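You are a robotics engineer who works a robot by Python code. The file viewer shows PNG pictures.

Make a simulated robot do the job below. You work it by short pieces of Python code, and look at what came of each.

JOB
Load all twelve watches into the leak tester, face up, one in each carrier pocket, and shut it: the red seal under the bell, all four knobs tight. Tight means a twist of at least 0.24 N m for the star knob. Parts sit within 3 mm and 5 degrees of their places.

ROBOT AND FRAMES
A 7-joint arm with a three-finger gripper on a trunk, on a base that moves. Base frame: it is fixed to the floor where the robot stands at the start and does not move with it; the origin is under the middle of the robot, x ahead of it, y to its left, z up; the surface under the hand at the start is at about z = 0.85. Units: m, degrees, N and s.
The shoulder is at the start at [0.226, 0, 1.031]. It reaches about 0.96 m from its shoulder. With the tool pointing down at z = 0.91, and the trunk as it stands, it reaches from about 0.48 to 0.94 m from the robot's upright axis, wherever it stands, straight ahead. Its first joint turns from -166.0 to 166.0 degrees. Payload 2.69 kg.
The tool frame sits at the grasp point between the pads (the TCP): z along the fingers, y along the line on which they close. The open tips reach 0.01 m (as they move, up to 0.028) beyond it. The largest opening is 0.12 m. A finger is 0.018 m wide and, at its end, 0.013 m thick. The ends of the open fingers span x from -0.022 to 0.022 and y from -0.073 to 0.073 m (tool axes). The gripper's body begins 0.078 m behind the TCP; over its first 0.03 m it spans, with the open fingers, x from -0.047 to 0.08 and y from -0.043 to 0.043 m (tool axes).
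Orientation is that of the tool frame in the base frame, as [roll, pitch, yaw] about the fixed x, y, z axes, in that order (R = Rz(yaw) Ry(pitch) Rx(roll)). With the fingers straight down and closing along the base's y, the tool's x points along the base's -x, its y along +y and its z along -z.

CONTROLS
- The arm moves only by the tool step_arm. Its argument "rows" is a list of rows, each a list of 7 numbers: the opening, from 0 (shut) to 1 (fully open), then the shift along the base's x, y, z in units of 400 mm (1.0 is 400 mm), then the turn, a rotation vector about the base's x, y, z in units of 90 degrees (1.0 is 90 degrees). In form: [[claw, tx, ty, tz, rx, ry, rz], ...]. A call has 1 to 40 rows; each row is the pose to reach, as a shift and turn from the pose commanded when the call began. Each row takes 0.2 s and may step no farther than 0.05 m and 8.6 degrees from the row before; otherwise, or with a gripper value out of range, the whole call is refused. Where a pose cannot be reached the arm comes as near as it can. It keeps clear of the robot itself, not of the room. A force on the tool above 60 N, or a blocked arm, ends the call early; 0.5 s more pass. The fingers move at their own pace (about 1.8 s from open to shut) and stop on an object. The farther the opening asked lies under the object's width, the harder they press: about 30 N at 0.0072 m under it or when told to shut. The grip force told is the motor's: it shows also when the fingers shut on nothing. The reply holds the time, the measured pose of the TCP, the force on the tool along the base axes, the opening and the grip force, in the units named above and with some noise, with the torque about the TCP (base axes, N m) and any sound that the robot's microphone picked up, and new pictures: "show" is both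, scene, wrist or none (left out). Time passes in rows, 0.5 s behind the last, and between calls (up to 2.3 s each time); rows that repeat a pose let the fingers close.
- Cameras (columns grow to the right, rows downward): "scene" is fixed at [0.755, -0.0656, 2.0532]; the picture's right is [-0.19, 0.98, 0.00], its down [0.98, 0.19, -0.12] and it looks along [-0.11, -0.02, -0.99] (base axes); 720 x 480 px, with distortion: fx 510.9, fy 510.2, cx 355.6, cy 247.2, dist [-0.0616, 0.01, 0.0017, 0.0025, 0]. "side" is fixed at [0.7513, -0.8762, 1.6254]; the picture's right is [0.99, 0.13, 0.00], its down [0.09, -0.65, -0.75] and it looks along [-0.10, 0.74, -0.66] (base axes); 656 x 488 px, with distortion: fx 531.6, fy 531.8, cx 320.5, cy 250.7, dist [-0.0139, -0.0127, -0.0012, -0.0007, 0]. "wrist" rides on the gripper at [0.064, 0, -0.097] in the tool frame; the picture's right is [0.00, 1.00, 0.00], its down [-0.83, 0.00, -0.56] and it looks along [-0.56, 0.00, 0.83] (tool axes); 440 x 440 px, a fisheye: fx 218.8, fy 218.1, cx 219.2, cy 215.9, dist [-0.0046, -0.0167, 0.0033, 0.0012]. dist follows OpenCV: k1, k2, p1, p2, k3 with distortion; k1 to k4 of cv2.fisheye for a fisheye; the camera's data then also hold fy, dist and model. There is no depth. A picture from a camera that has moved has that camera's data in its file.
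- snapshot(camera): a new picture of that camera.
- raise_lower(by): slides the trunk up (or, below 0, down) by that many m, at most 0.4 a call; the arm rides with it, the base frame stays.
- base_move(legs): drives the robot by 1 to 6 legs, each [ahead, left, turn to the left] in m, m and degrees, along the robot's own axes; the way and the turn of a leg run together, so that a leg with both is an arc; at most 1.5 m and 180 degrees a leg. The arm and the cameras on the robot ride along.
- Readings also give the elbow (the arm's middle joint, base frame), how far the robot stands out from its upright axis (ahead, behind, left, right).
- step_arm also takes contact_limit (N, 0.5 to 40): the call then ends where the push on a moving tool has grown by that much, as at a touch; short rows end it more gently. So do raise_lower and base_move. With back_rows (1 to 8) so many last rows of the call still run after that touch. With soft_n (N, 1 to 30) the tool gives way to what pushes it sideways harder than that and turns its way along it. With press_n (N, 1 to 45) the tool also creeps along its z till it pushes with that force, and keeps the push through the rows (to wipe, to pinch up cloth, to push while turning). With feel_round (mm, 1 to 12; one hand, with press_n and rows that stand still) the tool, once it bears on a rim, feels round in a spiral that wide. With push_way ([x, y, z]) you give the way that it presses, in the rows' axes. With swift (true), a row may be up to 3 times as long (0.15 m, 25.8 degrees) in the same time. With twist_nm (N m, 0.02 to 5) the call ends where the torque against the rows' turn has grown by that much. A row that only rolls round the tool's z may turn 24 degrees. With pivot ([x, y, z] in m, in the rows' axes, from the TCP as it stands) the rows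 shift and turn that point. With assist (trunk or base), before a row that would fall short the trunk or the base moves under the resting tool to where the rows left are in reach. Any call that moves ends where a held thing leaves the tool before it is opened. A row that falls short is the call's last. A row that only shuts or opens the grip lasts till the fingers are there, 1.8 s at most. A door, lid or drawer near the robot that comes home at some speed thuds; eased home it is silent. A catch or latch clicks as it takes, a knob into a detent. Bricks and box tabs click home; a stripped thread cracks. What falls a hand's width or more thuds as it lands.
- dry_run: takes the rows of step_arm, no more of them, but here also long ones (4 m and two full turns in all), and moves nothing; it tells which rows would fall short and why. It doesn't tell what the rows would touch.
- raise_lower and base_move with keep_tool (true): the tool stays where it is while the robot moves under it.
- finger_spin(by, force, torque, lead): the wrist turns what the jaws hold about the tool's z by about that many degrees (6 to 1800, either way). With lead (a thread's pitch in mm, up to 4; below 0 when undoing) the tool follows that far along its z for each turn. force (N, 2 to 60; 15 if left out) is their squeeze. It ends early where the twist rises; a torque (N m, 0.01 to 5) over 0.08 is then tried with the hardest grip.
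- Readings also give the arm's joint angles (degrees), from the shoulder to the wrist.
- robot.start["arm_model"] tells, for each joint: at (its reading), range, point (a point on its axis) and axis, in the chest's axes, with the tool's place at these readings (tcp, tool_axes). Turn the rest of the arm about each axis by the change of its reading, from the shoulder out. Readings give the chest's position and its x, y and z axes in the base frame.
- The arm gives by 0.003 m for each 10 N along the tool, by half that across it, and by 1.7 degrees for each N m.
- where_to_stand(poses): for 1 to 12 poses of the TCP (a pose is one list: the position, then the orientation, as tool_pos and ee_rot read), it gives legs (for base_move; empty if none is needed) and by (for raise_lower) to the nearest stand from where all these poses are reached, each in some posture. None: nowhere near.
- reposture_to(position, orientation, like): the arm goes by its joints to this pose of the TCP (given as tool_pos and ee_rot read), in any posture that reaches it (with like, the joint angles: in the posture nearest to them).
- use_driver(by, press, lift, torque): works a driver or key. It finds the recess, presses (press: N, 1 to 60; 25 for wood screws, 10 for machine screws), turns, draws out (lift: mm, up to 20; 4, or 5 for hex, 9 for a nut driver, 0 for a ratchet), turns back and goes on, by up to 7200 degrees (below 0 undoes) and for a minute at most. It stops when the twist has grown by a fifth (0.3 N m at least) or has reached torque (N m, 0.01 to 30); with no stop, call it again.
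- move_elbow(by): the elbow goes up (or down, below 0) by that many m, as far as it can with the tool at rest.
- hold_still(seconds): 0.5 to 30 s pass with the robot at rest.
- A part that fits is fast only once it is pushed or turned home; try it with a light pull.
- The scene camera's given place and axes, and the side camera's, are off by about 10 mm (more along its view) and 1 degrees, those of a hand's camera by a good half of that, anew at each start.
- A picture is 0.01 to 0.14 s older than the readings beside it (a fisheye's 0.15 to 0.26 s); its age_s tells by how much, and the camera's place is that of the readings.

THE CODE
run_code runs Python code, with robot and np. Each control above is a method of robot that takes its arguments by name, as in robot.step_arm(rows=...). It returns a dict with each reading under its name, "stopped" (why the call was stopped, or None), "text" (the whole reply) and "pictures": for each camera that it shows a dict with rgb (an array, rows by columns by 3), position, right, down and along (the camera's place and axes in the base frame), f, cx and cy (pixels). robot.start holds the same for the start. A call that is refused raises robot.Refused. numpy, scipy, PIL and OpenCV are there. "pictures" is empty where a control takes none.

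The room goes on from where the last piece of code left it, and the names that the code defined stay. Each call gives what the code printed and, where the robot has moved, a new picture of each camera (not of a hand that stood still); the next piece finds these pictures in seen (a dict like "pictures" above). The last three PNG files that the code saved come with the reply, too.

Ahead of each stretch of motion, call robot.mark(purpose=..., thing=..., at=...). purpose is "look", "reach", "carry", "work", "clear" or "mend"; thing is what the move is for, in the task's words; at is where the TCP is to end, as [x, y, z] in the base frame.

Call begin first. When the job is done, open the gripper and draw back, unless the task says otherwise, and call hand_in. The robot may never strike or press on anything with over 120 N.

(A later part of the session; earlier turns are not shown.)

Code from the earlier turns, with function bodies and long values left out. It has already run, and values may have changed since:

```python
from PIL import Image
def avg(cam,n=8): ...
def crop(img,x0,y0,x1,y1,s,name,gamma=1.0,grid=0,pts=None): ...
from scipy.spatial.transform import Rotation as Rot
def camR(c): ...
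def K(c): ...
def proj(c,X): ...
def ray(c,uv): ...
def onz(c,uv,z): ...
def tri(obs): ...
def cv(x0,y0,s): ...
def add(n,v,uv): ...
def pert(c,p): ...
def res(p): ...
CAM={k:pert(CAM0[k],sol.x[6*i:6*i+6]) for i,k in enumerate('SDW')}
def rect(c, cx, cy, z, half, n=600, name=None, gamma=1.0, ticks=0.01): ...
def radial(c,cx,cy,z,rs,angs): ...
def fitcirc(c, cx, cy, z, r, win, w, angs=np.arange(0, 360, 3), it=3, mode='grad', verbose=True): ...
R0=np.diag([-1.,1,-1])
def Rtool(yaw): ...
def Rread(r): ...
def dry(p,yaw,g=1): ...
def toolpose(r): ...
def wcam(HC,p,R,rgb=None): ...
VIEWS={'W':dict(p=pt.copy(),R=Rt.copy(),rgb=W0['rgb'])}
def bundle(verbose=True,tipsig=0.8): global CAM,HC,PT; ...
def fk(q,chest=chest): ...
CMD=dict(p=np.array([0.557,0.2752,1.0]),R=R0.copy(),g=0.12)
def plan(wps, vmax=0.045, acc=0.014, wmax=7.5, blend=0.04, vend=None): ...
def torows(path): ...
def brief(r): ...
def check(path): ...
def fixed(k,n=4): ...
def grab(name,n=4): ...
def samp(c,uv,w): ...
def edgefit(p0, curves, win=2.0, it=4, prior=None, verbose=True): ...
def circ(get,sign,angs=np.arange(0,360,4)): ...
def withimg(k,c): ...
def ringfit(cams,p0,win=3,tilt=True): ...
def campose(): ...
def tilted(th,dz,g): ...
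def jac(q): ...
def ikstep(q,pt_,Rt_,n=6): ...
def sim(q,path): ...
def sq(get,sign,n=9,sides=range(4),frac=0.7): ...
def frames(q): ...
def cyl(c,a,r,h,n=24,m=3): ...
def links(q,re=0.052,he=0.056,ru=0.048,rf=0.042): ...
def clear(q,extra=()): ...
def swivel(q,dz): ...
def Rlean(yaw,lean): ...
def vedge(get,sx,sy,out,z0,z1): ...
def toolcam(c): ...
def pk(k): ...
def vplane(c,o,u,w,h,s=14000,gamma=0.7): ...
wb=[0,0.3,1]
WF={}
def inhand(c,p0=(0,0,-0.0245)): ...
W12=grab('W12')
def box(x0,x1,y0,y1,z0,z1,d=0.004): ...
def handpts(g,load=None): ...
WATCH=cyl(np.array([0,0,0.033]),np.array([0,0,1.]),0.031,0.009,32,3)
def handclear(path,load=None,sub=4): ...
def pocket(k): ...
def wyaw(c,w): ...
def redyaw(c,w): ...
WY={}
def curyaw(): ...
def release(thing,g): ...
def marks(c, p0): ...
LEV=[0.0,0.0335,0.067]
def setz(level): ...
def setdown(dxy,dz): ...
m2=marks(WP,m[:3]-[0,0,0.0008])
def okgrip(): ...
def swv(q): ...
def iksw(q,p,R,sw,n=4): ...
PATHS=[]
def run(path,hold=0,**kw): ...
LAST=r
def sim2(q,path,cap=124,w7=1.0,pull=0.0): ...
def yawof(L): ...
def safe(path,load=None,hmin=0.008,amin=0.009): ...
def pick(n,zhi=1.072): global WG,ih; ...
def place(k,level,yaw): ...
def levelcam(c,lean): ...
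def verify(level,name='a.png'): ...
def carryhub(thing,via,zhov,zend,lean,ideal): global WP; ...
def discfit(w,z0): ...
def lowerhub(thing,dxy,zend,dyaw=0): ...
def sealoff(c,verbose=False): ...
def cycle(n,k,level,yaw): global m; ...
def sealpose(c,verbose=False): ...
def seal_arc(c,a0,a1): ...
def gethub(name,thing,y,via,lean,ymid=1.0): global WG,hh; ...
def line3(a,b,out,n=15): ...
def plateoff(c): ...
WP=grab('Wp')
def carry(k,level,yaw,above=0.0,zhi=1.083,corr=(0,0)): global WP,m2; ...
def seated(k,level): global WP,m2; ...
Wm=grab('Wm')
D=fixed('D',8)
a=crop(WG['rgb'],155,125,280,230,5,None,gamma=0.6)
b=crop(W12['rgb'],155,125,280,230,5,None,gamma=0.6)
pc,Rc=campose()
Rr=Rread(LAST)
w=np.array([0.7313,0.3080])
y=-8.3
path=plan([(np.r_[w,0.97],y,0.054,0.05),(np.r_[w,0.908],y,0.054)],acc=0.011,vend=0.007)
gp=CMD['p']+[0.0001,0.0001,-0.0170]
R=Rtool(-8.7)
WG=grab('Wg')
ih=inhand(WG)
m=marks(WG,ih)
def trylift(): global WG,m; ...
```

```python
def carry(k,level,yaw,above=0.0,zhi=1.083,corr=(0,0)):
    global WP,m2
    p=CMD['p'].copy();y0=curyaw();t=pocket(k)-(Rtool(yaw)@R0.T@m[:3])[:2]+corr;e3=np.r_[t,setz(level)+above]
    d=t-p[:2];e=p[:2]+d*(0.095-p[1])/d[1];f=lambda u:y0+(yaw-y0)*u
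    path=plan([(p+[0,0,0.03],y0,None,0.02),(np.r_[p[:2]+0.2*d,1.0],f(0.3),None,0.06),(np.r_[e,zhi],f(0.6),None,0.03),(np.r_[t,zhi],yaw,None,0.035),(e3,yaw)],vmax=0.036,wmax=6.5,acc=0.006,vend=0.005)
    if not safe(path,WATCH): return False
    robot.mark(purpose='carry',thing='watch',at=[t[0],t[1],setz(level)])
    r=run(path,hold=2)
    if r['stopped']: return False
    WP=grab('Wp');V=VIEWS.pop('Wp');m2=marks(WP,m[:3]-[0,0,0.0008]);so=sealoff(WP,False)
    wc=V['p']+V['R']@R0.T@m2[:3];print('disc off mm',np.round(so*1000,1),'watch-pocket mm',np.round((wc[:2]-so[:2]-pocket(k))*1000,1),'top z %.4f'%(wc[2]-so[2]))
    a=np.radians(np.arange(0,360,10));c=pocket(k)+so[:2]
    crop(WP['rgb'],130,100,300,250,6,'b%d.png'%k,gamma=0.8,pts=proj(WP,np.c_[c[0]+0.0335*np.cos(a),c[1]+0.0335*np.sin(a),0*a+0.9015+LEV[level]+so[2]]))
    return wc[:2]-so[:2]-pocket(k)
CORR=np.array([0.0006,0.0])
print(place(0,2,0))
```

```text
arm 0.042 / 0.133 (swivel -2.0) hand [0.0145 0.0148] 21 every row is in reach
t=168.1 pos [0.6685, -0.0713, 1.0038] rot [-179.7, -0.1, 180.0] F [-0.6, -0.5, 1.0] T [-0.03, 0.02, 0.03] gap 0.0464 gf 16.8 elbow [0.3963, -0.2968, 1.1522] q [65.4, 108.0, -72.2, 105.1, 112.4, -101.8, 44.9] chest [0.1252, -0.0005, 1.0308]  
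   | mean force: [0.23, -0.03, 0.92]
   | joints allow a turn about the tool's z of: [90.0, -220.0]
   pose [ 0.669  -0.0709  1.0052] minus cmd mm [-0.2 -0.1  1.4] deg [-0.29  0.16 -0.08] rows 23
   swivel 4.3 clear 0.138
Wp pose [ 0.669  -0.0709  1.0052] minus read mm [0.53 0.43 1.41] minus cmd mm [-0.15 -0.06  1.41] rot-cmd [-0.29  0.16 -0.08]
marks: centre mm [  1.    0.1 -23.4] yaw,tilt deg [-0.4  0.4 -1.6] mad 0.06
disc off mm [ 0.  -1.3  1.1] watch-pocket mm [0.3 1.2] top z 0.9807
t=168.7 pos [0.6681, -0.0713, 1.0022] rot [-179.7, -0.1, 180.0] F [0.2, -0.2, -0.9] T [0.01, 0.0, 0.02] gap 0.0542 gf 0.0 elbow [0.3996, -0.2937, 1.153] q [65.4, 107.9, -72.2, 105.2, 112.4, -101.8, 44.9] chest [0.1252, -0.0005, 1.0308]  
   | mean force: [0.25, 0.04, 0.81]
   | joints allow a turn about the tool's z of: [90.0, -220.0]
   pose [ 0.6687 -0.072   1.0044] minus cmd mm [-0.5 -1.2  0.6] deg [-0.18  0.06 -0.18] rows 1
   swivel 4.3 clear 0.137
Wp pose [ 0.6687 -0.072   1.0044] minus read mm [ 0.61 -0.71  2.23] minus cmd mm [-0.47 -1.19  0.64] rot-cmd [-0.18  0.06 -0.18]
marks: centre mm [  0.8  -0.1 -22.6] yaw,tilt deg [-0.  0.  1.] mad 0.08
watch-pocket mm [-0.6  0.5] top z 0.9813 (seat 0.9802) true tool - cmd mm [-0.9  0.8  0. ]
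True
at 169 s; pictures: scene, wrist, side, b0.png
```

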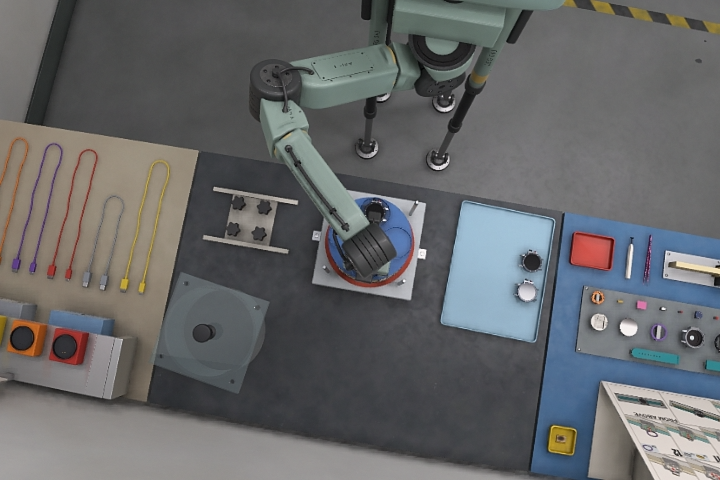

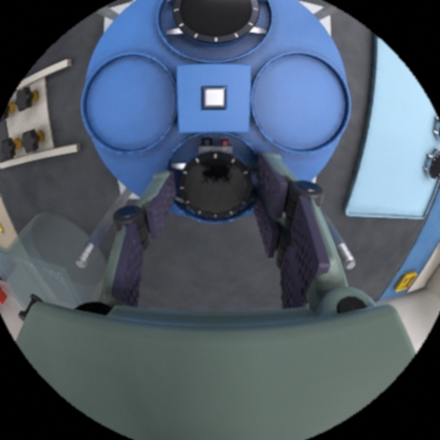

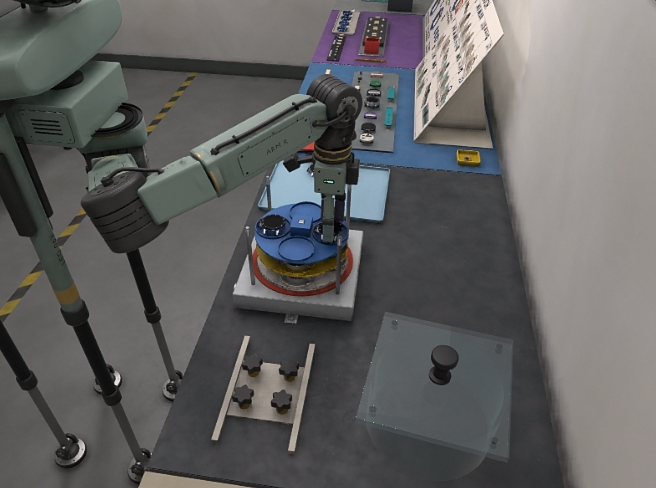

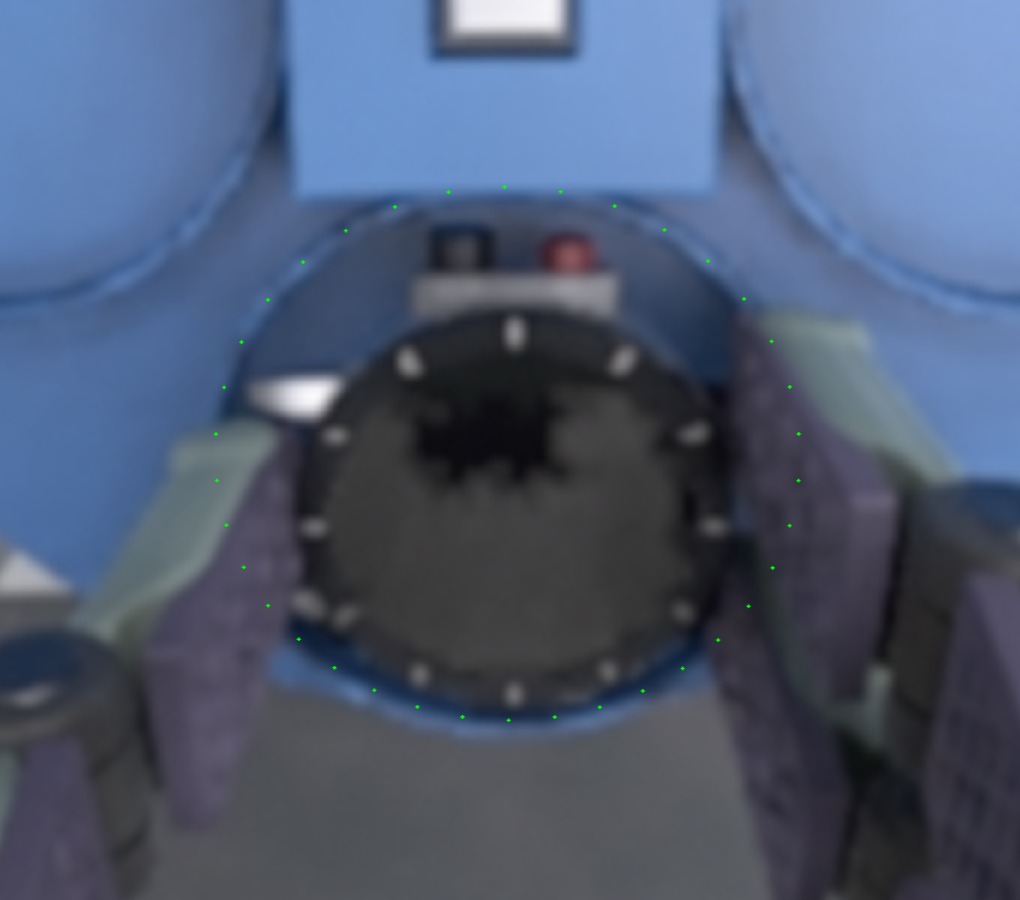

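```python
PICKZ=0.8917
def cycle(n,k,level,yaw):
    global m
    if not pick(n): print('no pick');return False
    m=marks(WG,ih)
    if not okgrip(): print('grip?');return False
    robot.mark(purpose='carry',thing='watch',at=[*pocket(k),setz(level)])
    if not trylift(): print('lift?');return False
    return place(k,level,yaw)
CORR=np.array([0.0001,-0.0005])
print(cycle('w22',1,2,-90))
```

```text
arm 0.049 / 0.027 (swivel 11.5) hand [0.0153 0.0334] 17 every row is in reach
t=173.3 pos [0.6601, 0.3087, 0.8905] rot [179.9, -0.1, 175.3] F [0.4, -0.2, 0.8] T [0.0, 0.02, 0.02] gap 0.0465 gf 17.8 elbow [0.5743, -0.0415, 1.1244] q [12.9, 104.7, -90.0, 94.4, 104.8, -88.7, 86.2] chest [0.1264, -0.0012, 1.0334]  
   | mean force: [-0.09, 0.04, 0.23]
   | joints allow a turn about the tool's z of: [90.0, -260.0]
   pose [0.6611 0.3085 0.8931] minus cmd mm [-0.1 -0.8  1.4] deg [ 0.1   0.1  -0.25] rows 20
   swivel 10.9 clear 0.048
Wgw22 pose [0.6611 0.3085 0.8931] minus read mm [ 0.98 -0.19  2.58] minus cmd mm [-0.15 -0.8   1.38] rot-cmd [ 0.1   0.1  -0.25]
[ 0.0007 -0.     -0.0243  0.0233] n [52] mad px [0.19]
marks: centre mm [  1.    0.  -23.6] yaw,tilt deg [-0.2  0.8  0.2] mad 0.07
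t=174.8 pos [0.6612, 0.3088, 0.9031] rot [179.9, -0.1, 175.3] F [0.5, 0.3, -0.6] T [0.03, 0.01, -0.04] gap 0.0465 gf 17.4 elbow [0.5729, -0.0422, 1.1303] q [12.9, 105.2, -89.1, 94.0, 105.4, -89.7, 86.0] chest [0.1265, -0.0012, 1.0334]  
   | joints allow a turn about the tool's z of: [90.0, -260.0]
   pose [0.6603 0.3086 0.9017] minus cmd mm [-1.  -0.7 -1. ] deg [ 0.09  0.23 -0.22] rows 6
   swivel 10.6 clear 0.050
Wg pose [0.6603 0.3086 0.9017] minus read mm [-0.93 -0.18 -1.37] minus cmd mm [-0.96 -0.69 -0.97] rot-cmd [ 0.09  0.23 -0.22]
marks: centre mm [  1.    0.1 -23.7] yaw,tilt deg [-0.2  1.   0.2] mad 0.08
arm 0.052 / 0.128 (swivel 6.6) hand [0.0317 0.0158] 23 every row is in reach
t=177.1 pos [0.6486, 0.2234, 1.0064] rot [-179.9, 0.0, 147.0] F [-0.4, -0.2, -0.2] T [-0.03, 0.03, 0.01] gap 0.0404 gf 0.0 elbow [0.5342, -0.1138, 1.1753] q [26.1, 112.1, -76.7, 98.9, 114.2, -98.8, 110.3] chest [0.1264, 0.0014, 1.0315] STOP stopped in row 10: the held thing left the tool; the commanded pose is now the measured one
   | joints allow a turn about the tool's z of: [60.0, -280.0]
   | stopped in row 10: the held thing left the tool; the commanded pose is now the measured one
   pose [0.6478 0.2234 1.0091] minus cmd mm [-0.9 -0.7 -0.8] deg [-0.17 -0.05  0.11] rows 25
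   swivel 9.3 clear 0.084
no carry
False
at 177 s; pictures: scene, wrist, side
```

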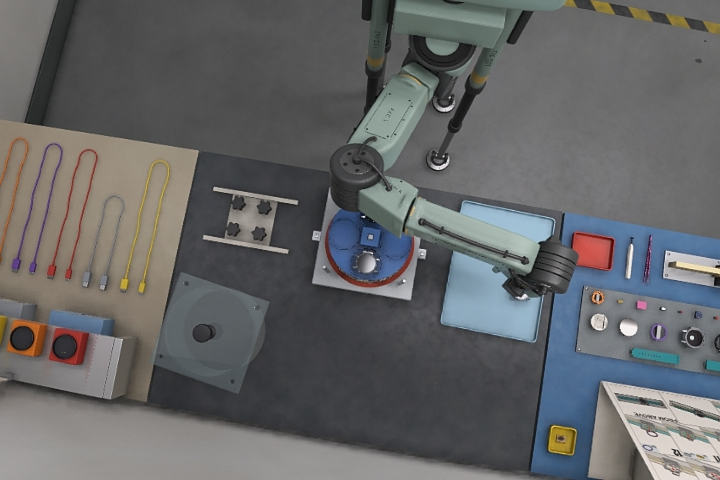

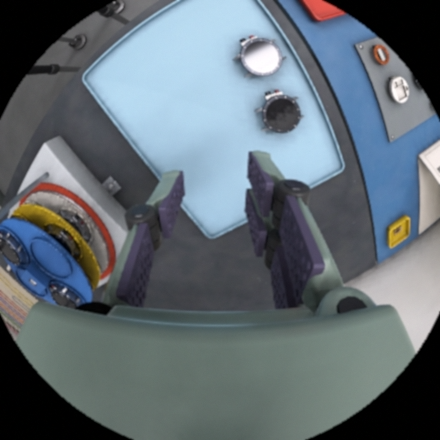

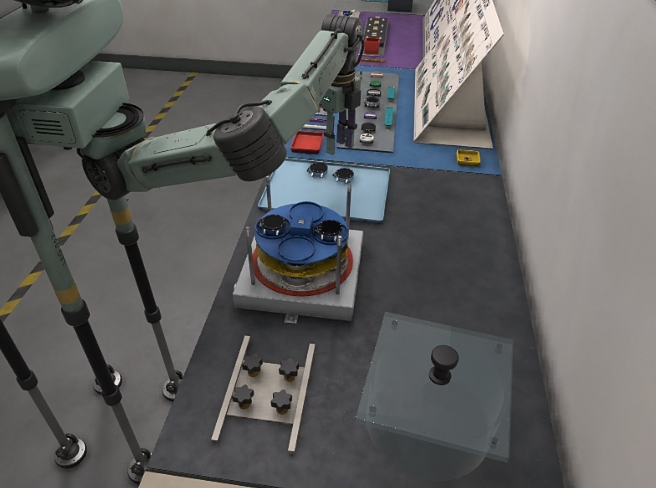

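```python
for i,(q,s_,path,q2,stp) in enumerate(PATHS):
    g=np.array([a[2] for a in path])
    if len(path)>12 and np.ptp(g)<1e-6:
        v=np.array([float(np.clip(x/0.12,0,1)) for x in g]);ref_=round(g[0],4)/0.12
        print(i,'STOP' if stp else '    ',round(g[0],4),np.round((v-ref_)/5.55e-17).astype(int))
Wm=grab('Wm');Vm=VIEWS.pop('Wm');D=fixed('D',8)
for n in ('w12','w22'):
    w=WF[n+'v'];o=[]
    for c in (D,CAM['D']):
        f=np.array([w[0],w[1],0.868,0.0233])
        for k in range(2): f=edgefit(f,[(c,circ(lambda p:p,1,np.arange(0,360,6)),wb,'grad')],win=3,prior=lambda q:[(q[2]-0.868)*1e5,(q[3]-0.0233)*1e4],verbose=False)
        o.append(f)
    print(n,'side shift mm',np.round((o[0]-o[1])[:2]*1000,1));WF[n+'s']=w[:2]+(o[0]-o[1])[:2]
w=WF['w22s'];f=edgefit([w[0],w[1],0.8682,0.0233],[(Wm,circ(lambda p:p,1,np.arange(0,360,6)),wb,'grad')],win=4,prior=lambda q:[(q[2]-0.8682)*1e5]);print(w,wyaw(Wm,f),WY['w22'])
rect(Wm,0.63,0.3,0.868,0.08,900,'b.png',gamma=0.8)
print(PATHS[-1][1][0]);print(np.array([np.r_[a[0],np.degrees(np.arctan2(-a[1][1,0],-a[1][0,0]))] for a in PATHS[-1][2][:11]]))
```

```text
1      0.041 [ 0 -1  0  0  0  0 -1  0  0  0  0  0  0  0  0  0  0]
4      0.031 [0 0 0 0 0 0 0 0 0 0 0 0 0 0 0 0 0 0 0 0 0]
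8      0.041 [ 0 -1  0  0  0  0  0 -1  0  0  0  0  0  0  0  0  0]
11      0.041 [ 0 -1  0  0  0  0  0 -1  0  0  0  0  0  0  0  0  0]
14      0.041 [ 0 -1  0  0  0  0  0  0  0  0  0  0  0  0  0  0  0  0  0]
18      0.041 [ 0 -1  0  0  0 -1  0  0  0  0 -1  0  0  0  0  0  0  0  0  0  0  0]
21      0.031 [0 0 0 0 0 0 0 0 0 0 0 0 0 0 0 0 0 0]
22 STOP 0.031 [0 0 0 0 0 0 0 0 0 0 0 0 0]
25      0.041 [ 0 -1  0  0  0  0  0 -1  0  0  0  0  0  0  0  0  0  0]
28 STOP 0.041 [ 0 -1  0  0  0  0  0  0  1  0  0  0  0  0  0  0  0  0]
32      0.041 [ 0  0  0  0  0 -1 -1  0  0  0  0  0  0  0  0 -1  0  0  0  0  0]
36 STOP 0.041 [ 0  0  0  0  0  0 -1 -1  0  0  0 -1  0  0  0  0  0  0  0  0  0  0  0]
Wm pose [0.6478 0.2234 1.0091] minus read mm [-0.81  0.01  2.65] minus cmd mm [-0.9  -0.69 -0.75] rot-cmd [-0.17 -0.05  0.11]
w12 side shift mm [0.  0.2]
w22 side shift mm [ -1.3 -14. ]
[0.6575 0.3018 0.8682 0.0227] n [52] mad px [0.13]
[0.66   0.2958] (np.float64(-9.721231650926976), np.float64(5.751190417632165)) -4.677766800746692
[0.6612 0.3093 0.9027]
[[  0.6612   0.3093   0.9062  -4.6778]
 [  0.6612   0.3093   0.9155  -4.698 ]
 [  0.6609   0.3069   0.9303  -5.6145]
 [  0.6596   0.2979   0.9446  -9.202 ]
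 [  0.6578   0.2857   0.9573 -14.0236]
 [  0.6556   0.2708   0.9727 -19.8934]
 [  0.6528   0.2519   0.9898 -26.1825]
 [  0.6491   0.227    1.008  -32.4716]
 [  0.6448   0.1976   1.026  -38.3012]
 [  0.6404   0.1674   1.0428 -43.4823]
 [  0.6359   0.1372   1.0596 -48.6507]]
at 177 s; pictures: b.png
```

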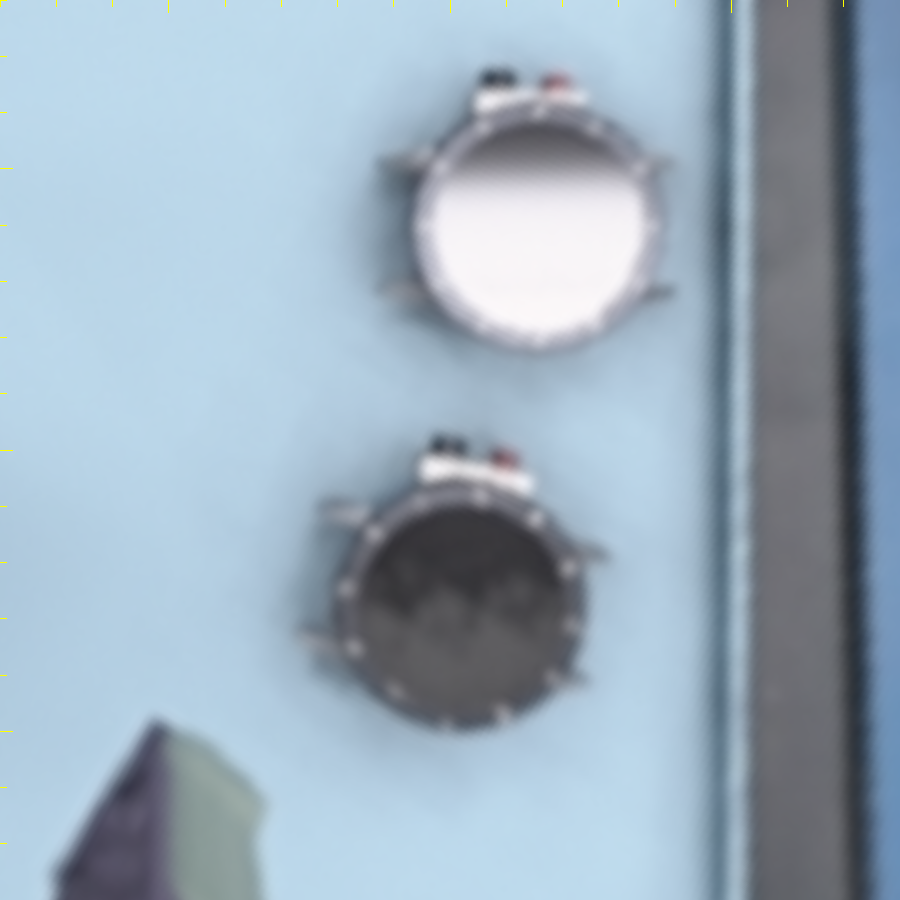

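```python
def torows(path):
    return [[round(float(np.clip(g/0.12,0,1)),5),*map(float,(p-CMD['p'])/0.4),*map(float,Rot.from_matrix(R@CMD['R'].T).as_rotvec()/(np.pi/2))] for p,R,g in path]
def resync(g):
    pc,Rc=campose();Rr=Rread(LAST)
    CMD['p']=0.5*(pc+np.array(LAST['tool_pos'])+[0.0005,0.0006,0.0017])-[0,0,0.0006]
    CMD['R']=Rot.from_matrix([Rc,Rr]).mean().as_matrix();CMD['g']=g
resync(0.041)
w=np.array([0.6590,0.2965]);y=-9.7
path=plan([(np.r_[w,0.96],y,0.054,0.05),(np.r_[w,0.908],y,0.054)],acc=0.011,vend=0.007)
if safe(path):
    robot.mark(purpose='mend',thing='watch',at=[w[0],w[1],0.8910])
    run(path,hold=2)
    Wh=grab('Wh');VIEWS.pop('Wh')
    f=edgefit([0,0,-0.040,0.0233],[(toolcam(Wh),circ(lambda p:p,1,np.r_[-50:51:4,130:231:4]),wb,'grad')],win=5,prior=lambda q:[(q[3]-0.0233)*1e5])
    mh=marks(Wh,f)
    crop(Wh['rgb'],150,115,290,240,7,'b.png',gamma=0.7)
```

```text
arm 0.049 / 0.037 (swivel 7.1) hand [0.1751 0.2496] 9 every row is in reach
t=179.4 pos [0.6586, 0.2975, 0.9067] rot [-180.0, 0.0, 170.3] F [0.5, -0.3, 0.9] T [-0.04, 0.03, -0.02] gap 0.0535 gf 0.0 elbow [0.5754, -0.0539, 1.1156] q [14.5, 103.2, -85.7, 95.3, 103.7, -93.0, 91.4] chest [0.126, -0.0001, 1.0302]  
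   | mean force: [0.27, 0.31, -0.29]
   | joints allow a turn about the tool's z of: [90.0, -260.0]
   pose [0.6597 0.2975 0.9088] minus cmd mm [0.7 1.  0.8] deg [-0.06  0.02  0.  ] rows 11
   swivel 7.0 clear 0.048
Wh pose [0.6597 0.2975 0.9088] minus read mm [1.13 0.   2.09] minus cmd mm [0.73 1.   0.79] rot-cmd [-0.06  0.02  0.  ]
[ 0.0014 -0.0005 -0.0397  0.0233] n [49] mad px [0.18]
marks: centre mm [  1.3  -0.5 -38.3] yaw,tilt deg [-1.3  0.7 -0.1] mad 0.1
at 179 s; pictures: scene, wrist, side, b.png
```

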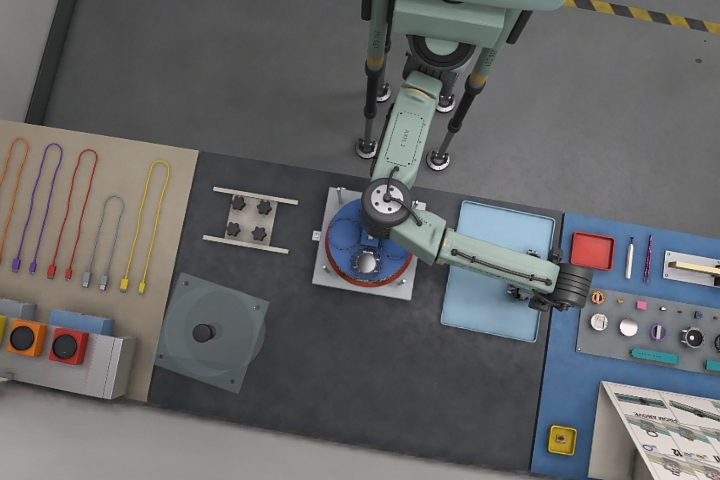

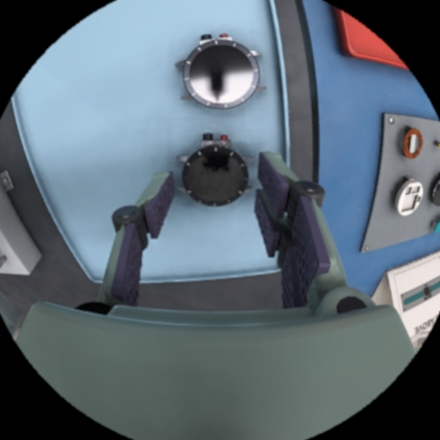

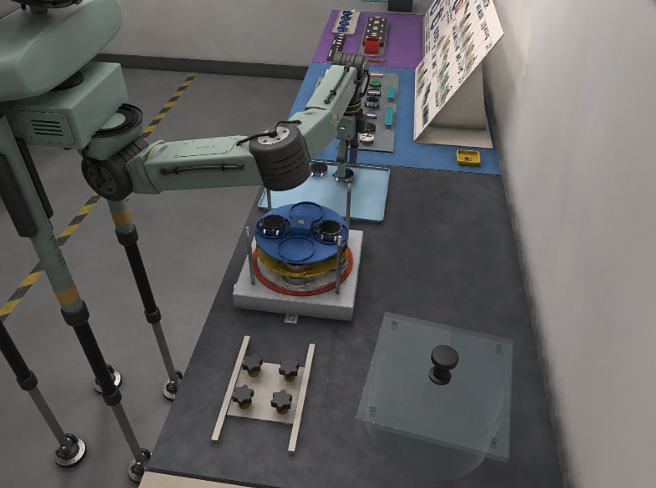

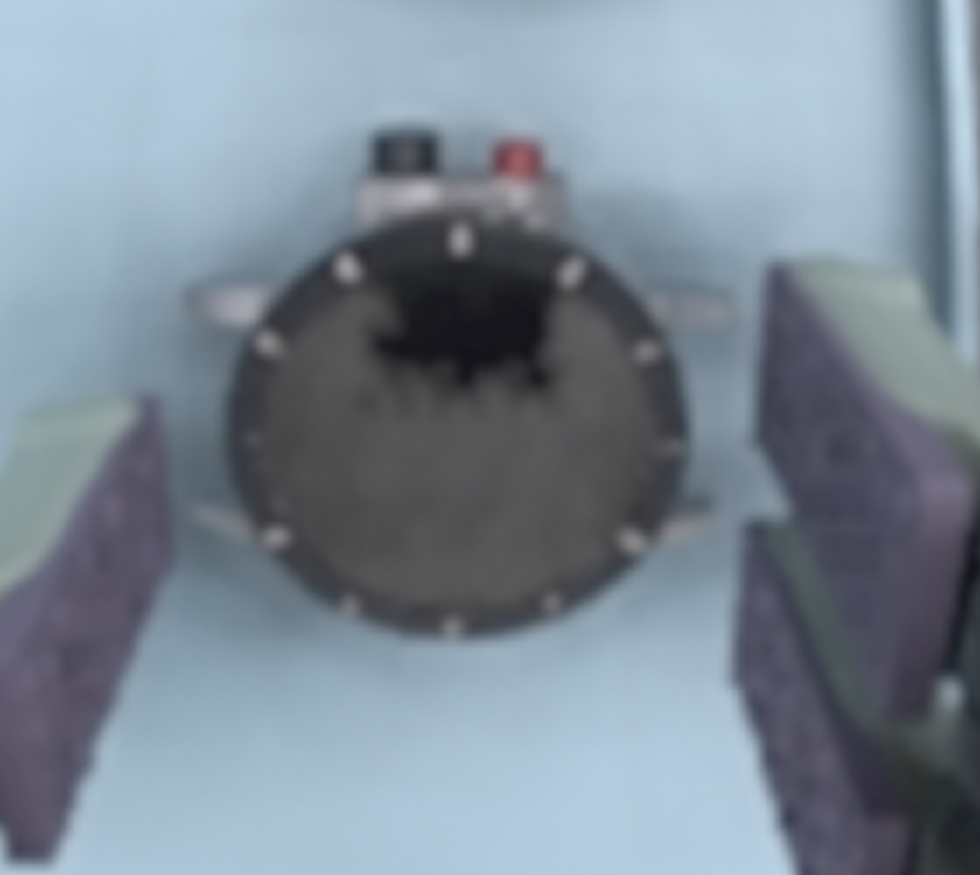

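```python
Rz=Rot.from_euler('z',y,degrees=True).as_matrix()
gp=CMD['p']+Rz@np.array([mh[0]+0.0003,mh[1],0])+[0,0,-0.0166];R=Rtool(y-1.3)
robot.mark(purpose='mend',thing='watch',at=list(gp))
run(plan([(gp,R)],vmax=0.008,acc=0.005)+[(gp,R,0.054),(gp,R,0.041)],hold=1)
WG=grab('Wg');VIEWS.pop('Wg');ih=inhand(WG);m=marks(WG,ih)
crop(WG['rgb'],150,115,290,240,7,'b.png',gamma=0.7)
```

```text
t=181.4 pos [0.6596, 0.297, 0.8908] rot [-179.9, 0.0, 169.4] F [0.2, 0.5, 0.1] T [0.01, 0.02, 0.02] gap 0.0465 gf 17.6 elbow [0.575, -0.0577, 1.1124] q [14.6, 102.3, -87.4, 96.1, 102.6, -91.3, 92.5] chest [0.1268, 0.0001, 1.0341]  
   | mean force: [0.09, -0.02, -0.06]
   | joints allow a turn about the tool's z of: [80.0, -260.0]
   pose [0.6596 0.298  0.8932] minus cmd mm [-0.8  2.3  1.8] deg [-0.09  0.03  0.39] rows 7
   swivel 7.5 clear 0.045
Wg pose [0.6596 0.298  0.8932] minus read mm [0.05 1.03 2.38] minus cmd mm [-0.84  2.27  1.78] rot-cmd [-0.09  0.03  0.39]
[ 0.001   0.0001 -0.0248  0.0233] n [50] mad px [0.1]
marks: centre mm [  1.3   0.  -24.2] yaw,tilt deg [-0.2  0.9  0.1] mad 0.07
at 181 s; pictures: scene, wrist, side, b.png
```

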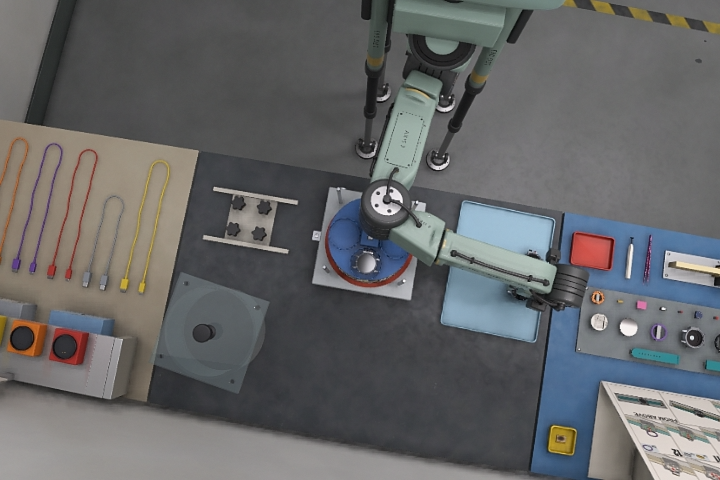

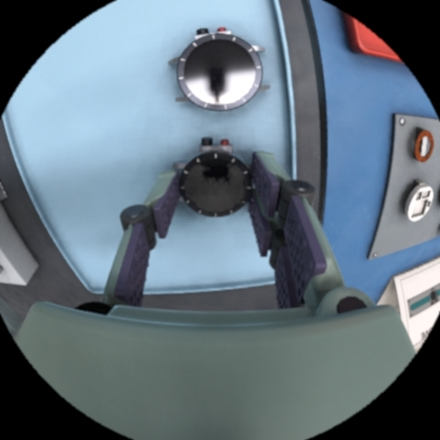

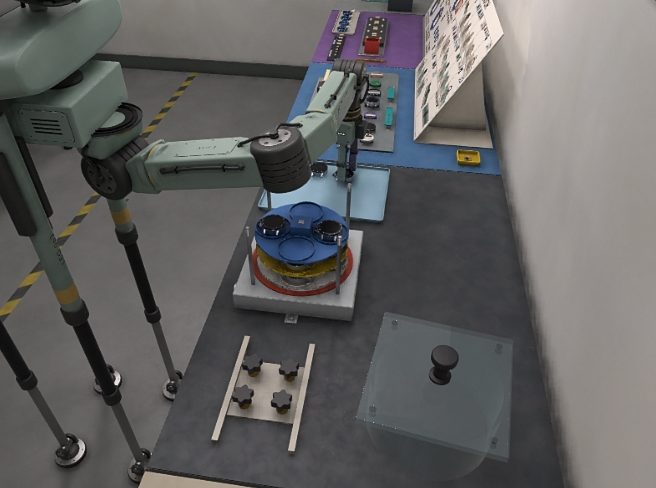

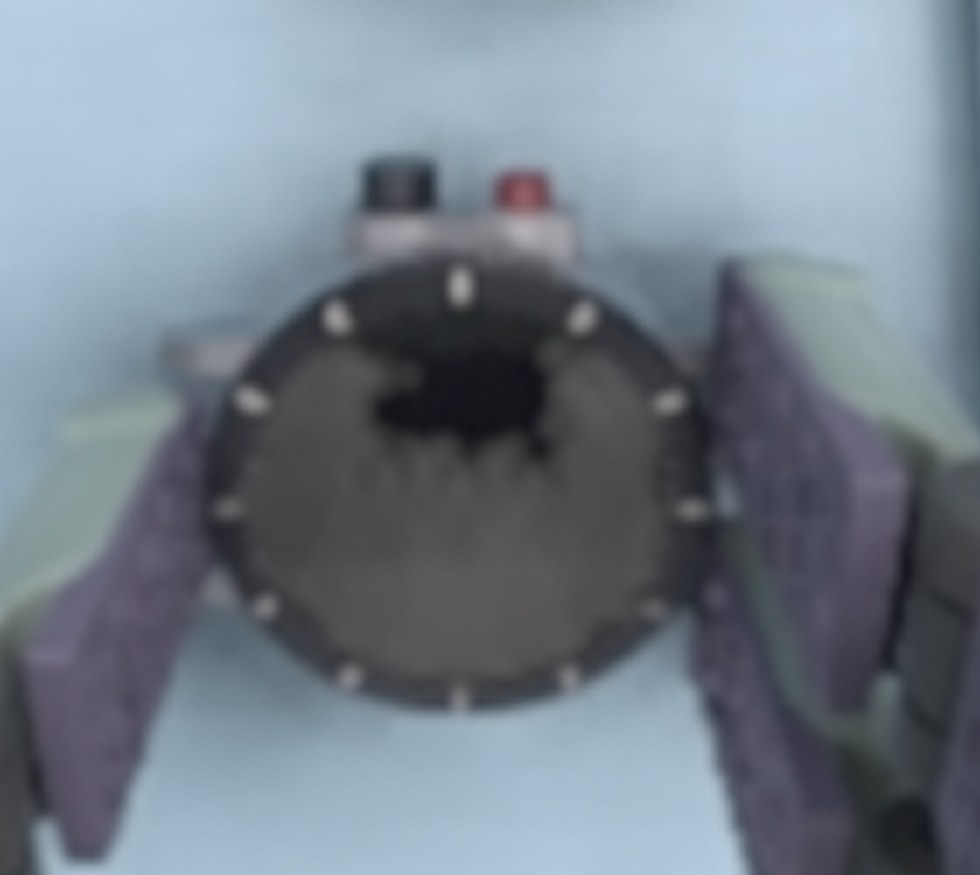

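```python
p=CMD['p'].copy();R=CMD['R'];gp=p+R@R0.T@np.array([0.0010,0,0])+[0,0,-0.0024]
robot.mark(purpose='mend',thing='watch',at=list(gp))
run([(p,R,0.051),(gp,R,0.051),(gp,R,0.051),(gp,R,0.041)],hold=1)
WG=grab('Wg');VIEWS.pop('Wg');ih=inhand(WG);m=marks(WG,ih)
crop(WG['rgb'],150,115,290,240,7,'b.png',gamma=0.7)
```

```text
t=183.0 pos [0.6596, 0.2959, 0.8908] rot [179.9, 0.1, 169.3] F [0.1, 0.0, 4.8] T [0.08, -0.04, 0.01] gap 0.0461 gf 18.2 elbow [0.5751, -0.0546, 1.1119] q [14.8, 102.2, -87.4, 96.2, 102.4, -91.2, 92.5] chest [0.1266, -0.0001, 1.0342]  
   | mean force: [0.16, -0.98, 2.78]
   | joints allow a turn about the tool's z of: [80.0, -260.0]
   pose [0.6596 0.2966 0.8923] minus cmd mm [-1.8  1.   3.3] deg [ 0.06 -0.15  0.37] rows 5
   swivel 7.4 clear 0.046
Wg pose [0.6596 0.2966 0.8923] minus read mm [0.05 0.67 1.46] minus cmd mm [-1.82  1.    3.26] rot-cmd [ 0.06 -0.15  0.37]
[ 0.0002  0.     -0.0236  0.0233] n [51] mad px [0.2]
marks: centre mm [  0.3   0.1 -22.6] yaw,tilt deg [-0.2  0.6 -1.7] mad 0.07
at 183 s; pictures: scene, wrist, side, b.png
```

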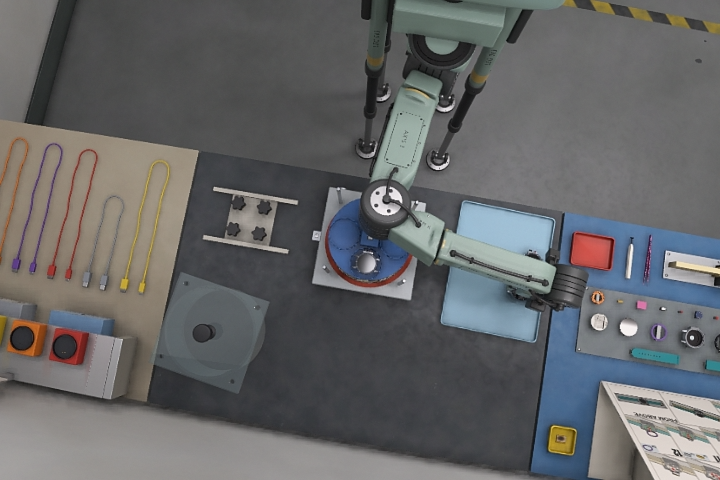

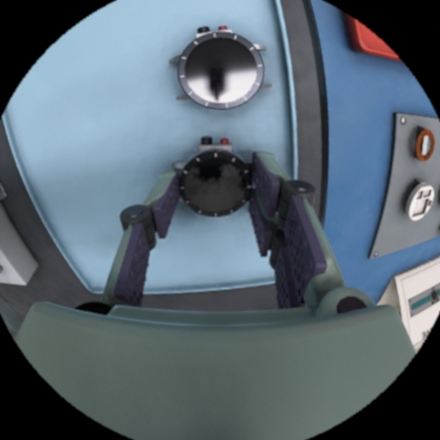

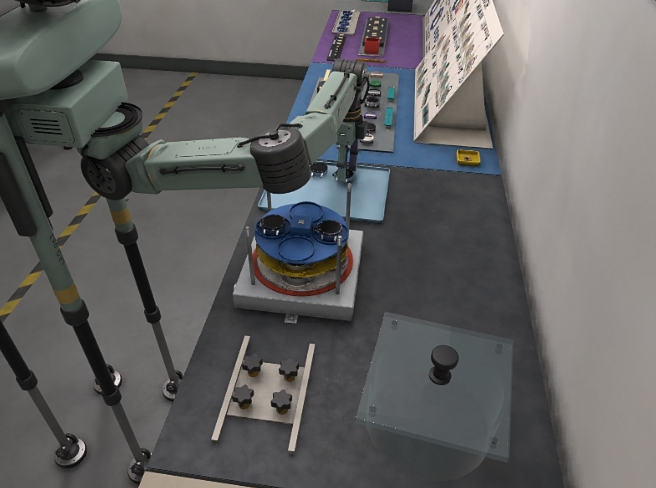

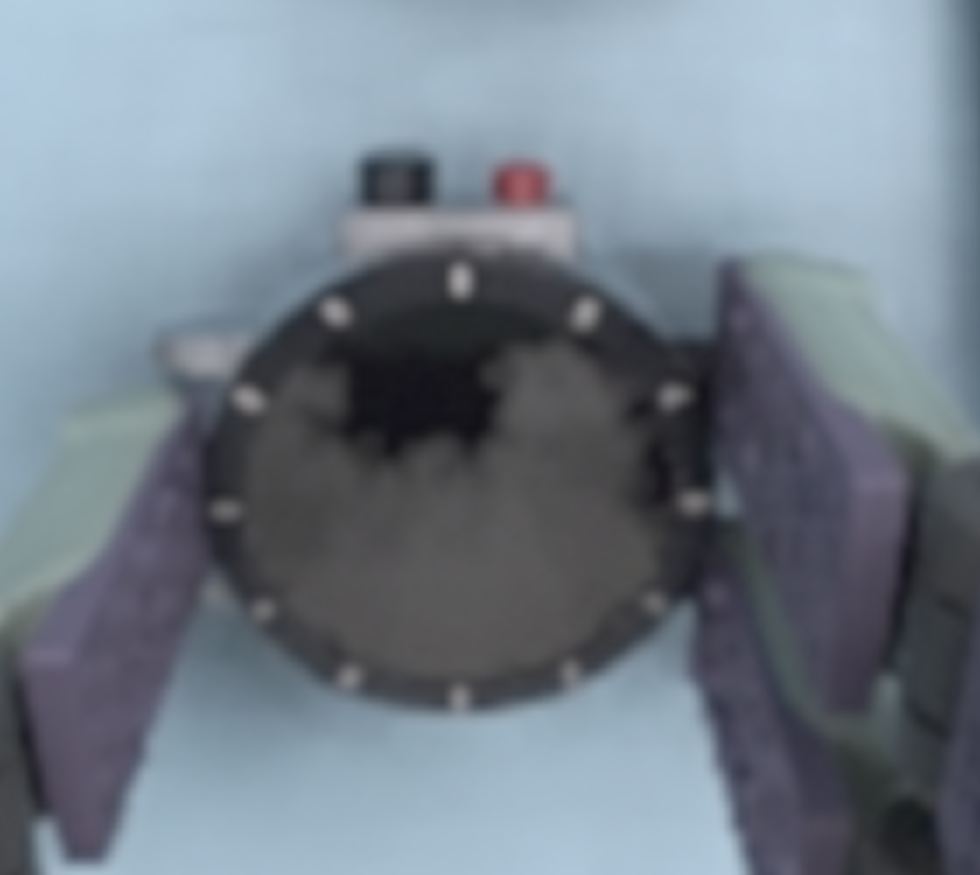

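```python
def carrylow(k,yaw,above,corr):
    global WP,m2
    level=2;p=CMD['p'].copy();y0=curyaw();t=pocket(k)-(Rtool(yaw)@R0.T@m[:3])[:2]+corr;e3=np.r_[t,setz(level)+above];f=lambda u:y0+(yaw-y0)*u
    zh=1.022 if k==1 else 1.042
    path=plan([(p+[0,0,0.018],y0,None,0.01),((0.5*(p[0]+t[0]),0.19,0.922),f(0.45),None,0.05),((t[0],0.085,zh),f(0.85),None,0.025),(np.r_[t,zh],yaw,None,0.014),(e3,yaw)],vmax=0.034,wmax=6.5,acc=0.005,vend=0.004)
    bad=[a[0] for a in path if a[0][1]<0.062 and a[0][1]>t[1]+0.012 and a[0][2]<zh-0.008]
    if bad or not safe(path,WATCH,hmin=0.007): print(bad);return False
    robot.mark(purpose='carry',thing='watch',at=[t[0],t[1],setz(level)])
    r=run(path,hold=2)
    if r['stopped']: return False
    WP=grab('Wp');V=VIEWS.pop('Wp');m2=marks(WP,m[:3]-[0,0,0.0008]);so=sealoff(WP,False)
    wc=V['p']+V['R']@R0.T@m2[:3];print('disc off mm',np.round(so*1000,1),'watch-pocket mm',np.round((wc[:2]-so[:2]-pocket(k))*1000,1),'top z %.4f'%(wc[2]-so[2]))
    a=np.radians(np.arange(0,360,10));c=pocket(k)+so[:2]
    crop(WP['rgb'],130,100,300,250,6,'b.png',gamma=0.8,pts=proj(WP,np.c_[c[0]+0.0335*np.cos(a),c[1]+0.0335*np.sin(a),0*a+0.9015+LEV[level]+so[2]]))
    return np.r_[wc[:2]-so[:2]-pocket(k),wc[2]-so[2]-0.9802]
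err=carrylow(1,-90,0.005,np.array([0.0004,-0.0008]));print(err)
```

```text
arm 0.045 / 0.131 (swivel 9.2) hand [0.0295 0.0156] 22 every row is in reach
t=187.9 pos [0.6109, -0.0153, 1.0065] rot [179.6, 0.2, 90.5] F [-0.2, -0.2, -0.1] T [0.0, -0.02, -0.02] gap 0.0464 gf 17.5 elbow [0.3916, -0.2902, 1.166] q [66.2, 110.3, -68.0, 116.5, 117.9, -99.2, 146.0] chest [0.1258, -0.0002, 1.0322]  
   | mean force: [0.29, 0.22, -0.53]
   | joints allow a turn about the tool's z of: [30.0, -320.0]
   pose [ 0.6126 -0.016   1.008 ] minus cmd mm [-1.3 -0.8 -0. ] deg [-0.18 -0.18  0.43] rows 24
   swivel 7.2 clear 0.145
Wp pose [ 0.6126 -0.016   1.008 ] minus read mm [ 1.69 -0.69  1.51] minus cmd mm [-1.3  -0.79 -0.01] rot-cmd [-0.18 -0.18  0.43]
marks: centre mm [  0.3   0.1 -22.9] yaw,tilt deg [-0.2 -0.  -2. ] mad 0.05
disc off mm [-0.  -2.6  1. ] watch-pocket mm [-0.8  0.9] top z 0.9841
[-0.0008  0.0009  0.0039]
at 188 s; pictures: scene, wrist, side, b.png
```

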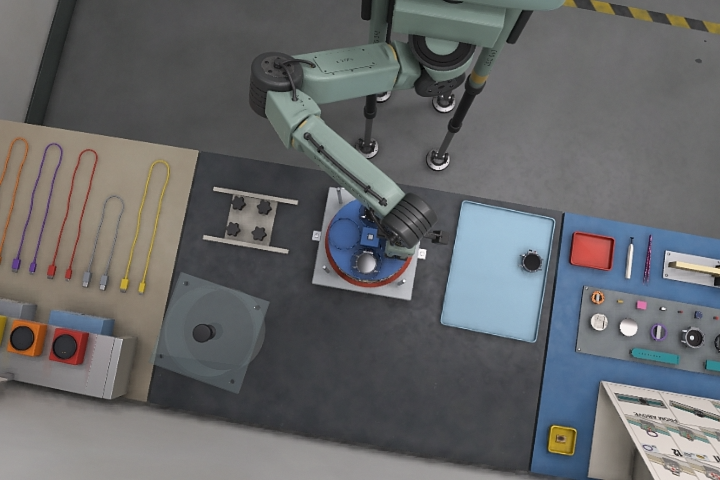

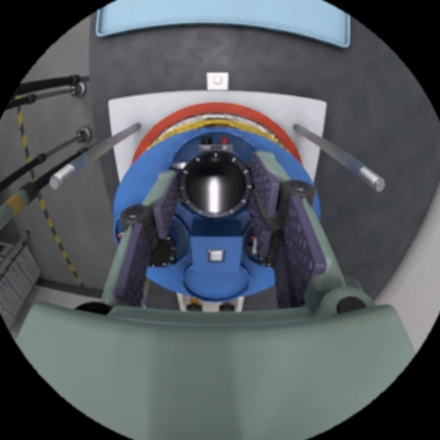

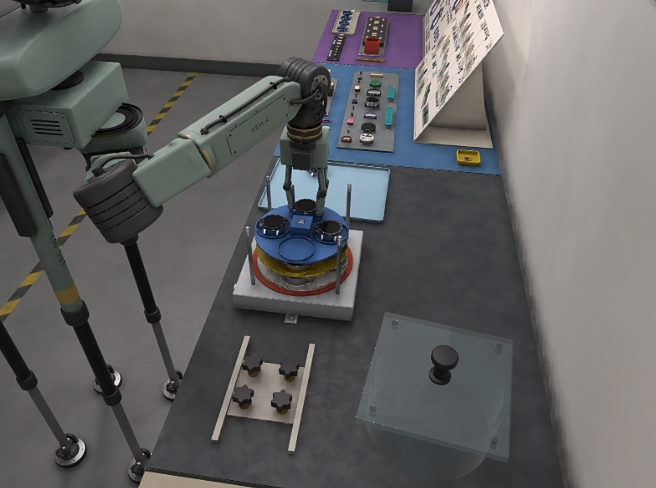

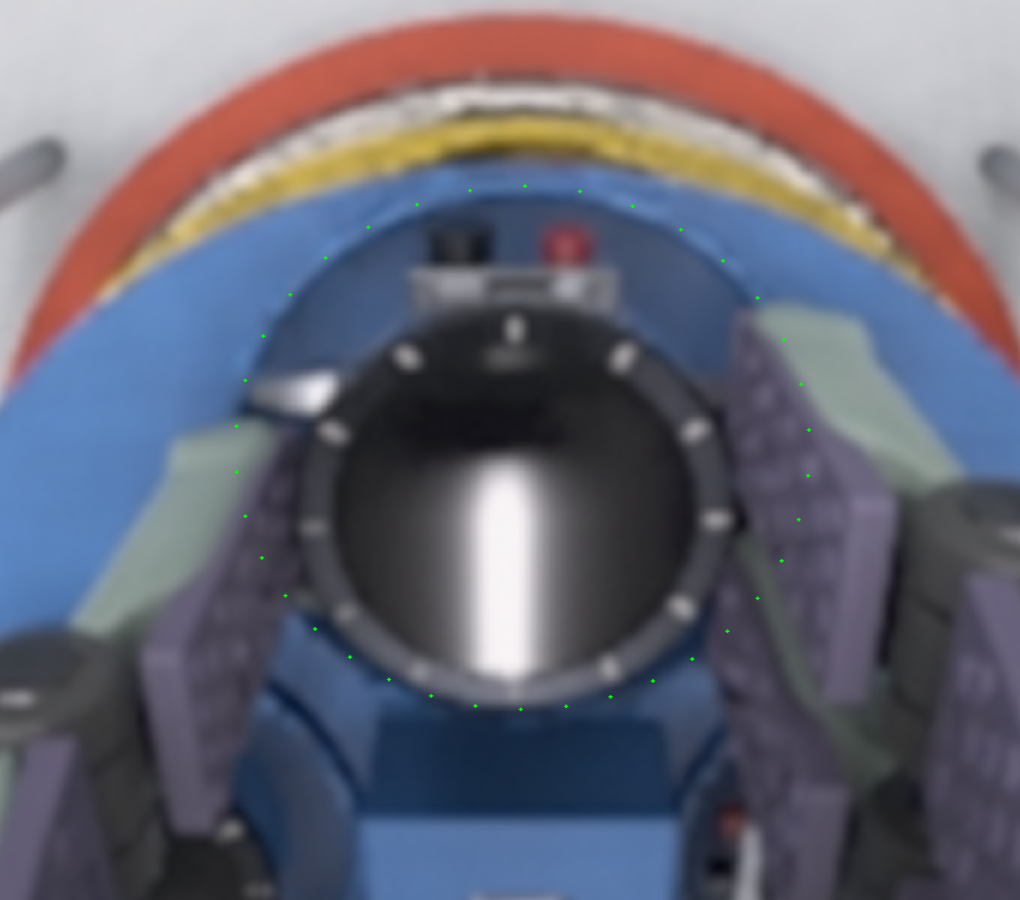

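```python
p=CMD['p']+[0.0008,-0.0007,-0.0046]
run(plan([(p,)],vmax=0.003,acc=0.002))
if LAST['force'][2]<8:
    release('watch',0.054);ok=seated(1,2);print(ok)
    crop(WP['rgb'],130,100,300,250,6,'a.png',gamma=0.8)
    CMD['R']=Rot.from_euler('z',0.3,degrees=True).as_matrix()@CMD['R']
    if ok:
        PICKZ=0.8900;WF['w12v'][0]+=0.0008
        if pick('w12',zhi=1.045):
            m=marks(WG,ih);crop(WG['rgb'],150,115,290,240,7,'b.png',gamma=0.7)
```

```text
t=188.6 pos [0.6139, -0.0163, 1.0033] rot [179.6, 0.2, 90.5] F [-1.3, 0.1, 0.0] T [0.03, -0.05, 0.01] gap 0.0464 gf 17.1 elbow [0.3942, -0.2907, 1.1695] q [66.2, 110.0, -68.4, 116.6, 117.4, -98.9, 145.9] chest [0.1259, -0.0002, 1.0322]  
   | joints allow a turn about the tool's z of: [30.0, -320.0]
   pose [ 0.6137 -0.0164  1.0054] minus cmd mm [-1.  -0.5  1.9] deg [-0.23 -0.26  0.48] rows 3
   swivel 7.1 clear 0.142
t=189.2 pos [0.6131, -0.0154, 1.0023] rot [179.7, -0.4, 90.5] F [0.6, -0.4, -0.2] T [0.02, 0.0, 0.03] gap 0.0544 gf 0.2 elbow [0.3886, -0.2921, 1.1625] q [66.3, 109.7, -68.4, 116.6, 117.5, -98.7, 145.8] chest [0.1258, -0.0002, 1.0322]  
   | mean force: [0.11, 0.03, -0.2]
   | joints allow a turn about the tool's z of: [30.0, -320.0]
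   pose [ 0.6142 -0.0164  1.0052] minus cmd mm [-0.5 -0.5  1.8] deg [ 0.29 -0.04  0.46] rows 1
   swivel 6.8 clear 0.141
Wp pose [ 0.6142 -0.0164  1.0052] minus read mm [ 1.09 -1.01  2.88] minus cmd mm [-0.49 -0.52  1.75] rot-cmd [ 0.29 -0.04  0.46]
marks: centre mm [ -0.2   0.1 -23.7] yaw,tilt deg [-0.3  1.7  0.1] mad 0.03
watch-pocket mm [0.9 0.7] top z 0.9764 (seat 0.9802) true tool - cmd mm [-0.3  1.6 -3.4]
True
arm 0.037 / 0.032 (swivel 4.7) hand [0.0275 0.0335] 20 every row is in reach
t=194.4 pos [0.5892, 0.3106, 0.8907] rot [179.7, -0.1, 178.7] F [-0.3, -1.3, 2.5] T [0.02, 0.02, -0.01] gap 0.0463 gf 17.2 elbow [0.5781, -0.0521, 1.0971] q [13.8, 100.1, -83.3, 106.4, 101.7, -93.1, 95.0] chest [0.1257, -0.0001, 1.0296]  
   | mean force: [-0.07, -0.27, 1.79]
   | joints allow a turn about the tool's z of: [80.0, -260.0]
   pose [0.5902 0.3122 0.8934] minus cmd mm [-1.1  0.9  3.4] deg [ 0.27  0.16 -0.09] rows 23
   swivel 4.2 clear 0.037
Wgw12 pose [0.5902 0.3122 0.8934] minus read mm [1.04 1.56 2.72] minus cmd mm [-1.14  0.88  3.42] rot-cmd [ 0.27  0.16 -0.09]
[ 0.0009 -0.0003 -0.0229  0.0233] n [52] mad px [0.25]
marks: centre mm [  1.7   0.1 -21.6] yaw,tilt deg [0.  6.2 0.3] mad 0.12
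at 194 s; pictures: scene, wrist, side, a.png, b.png
```

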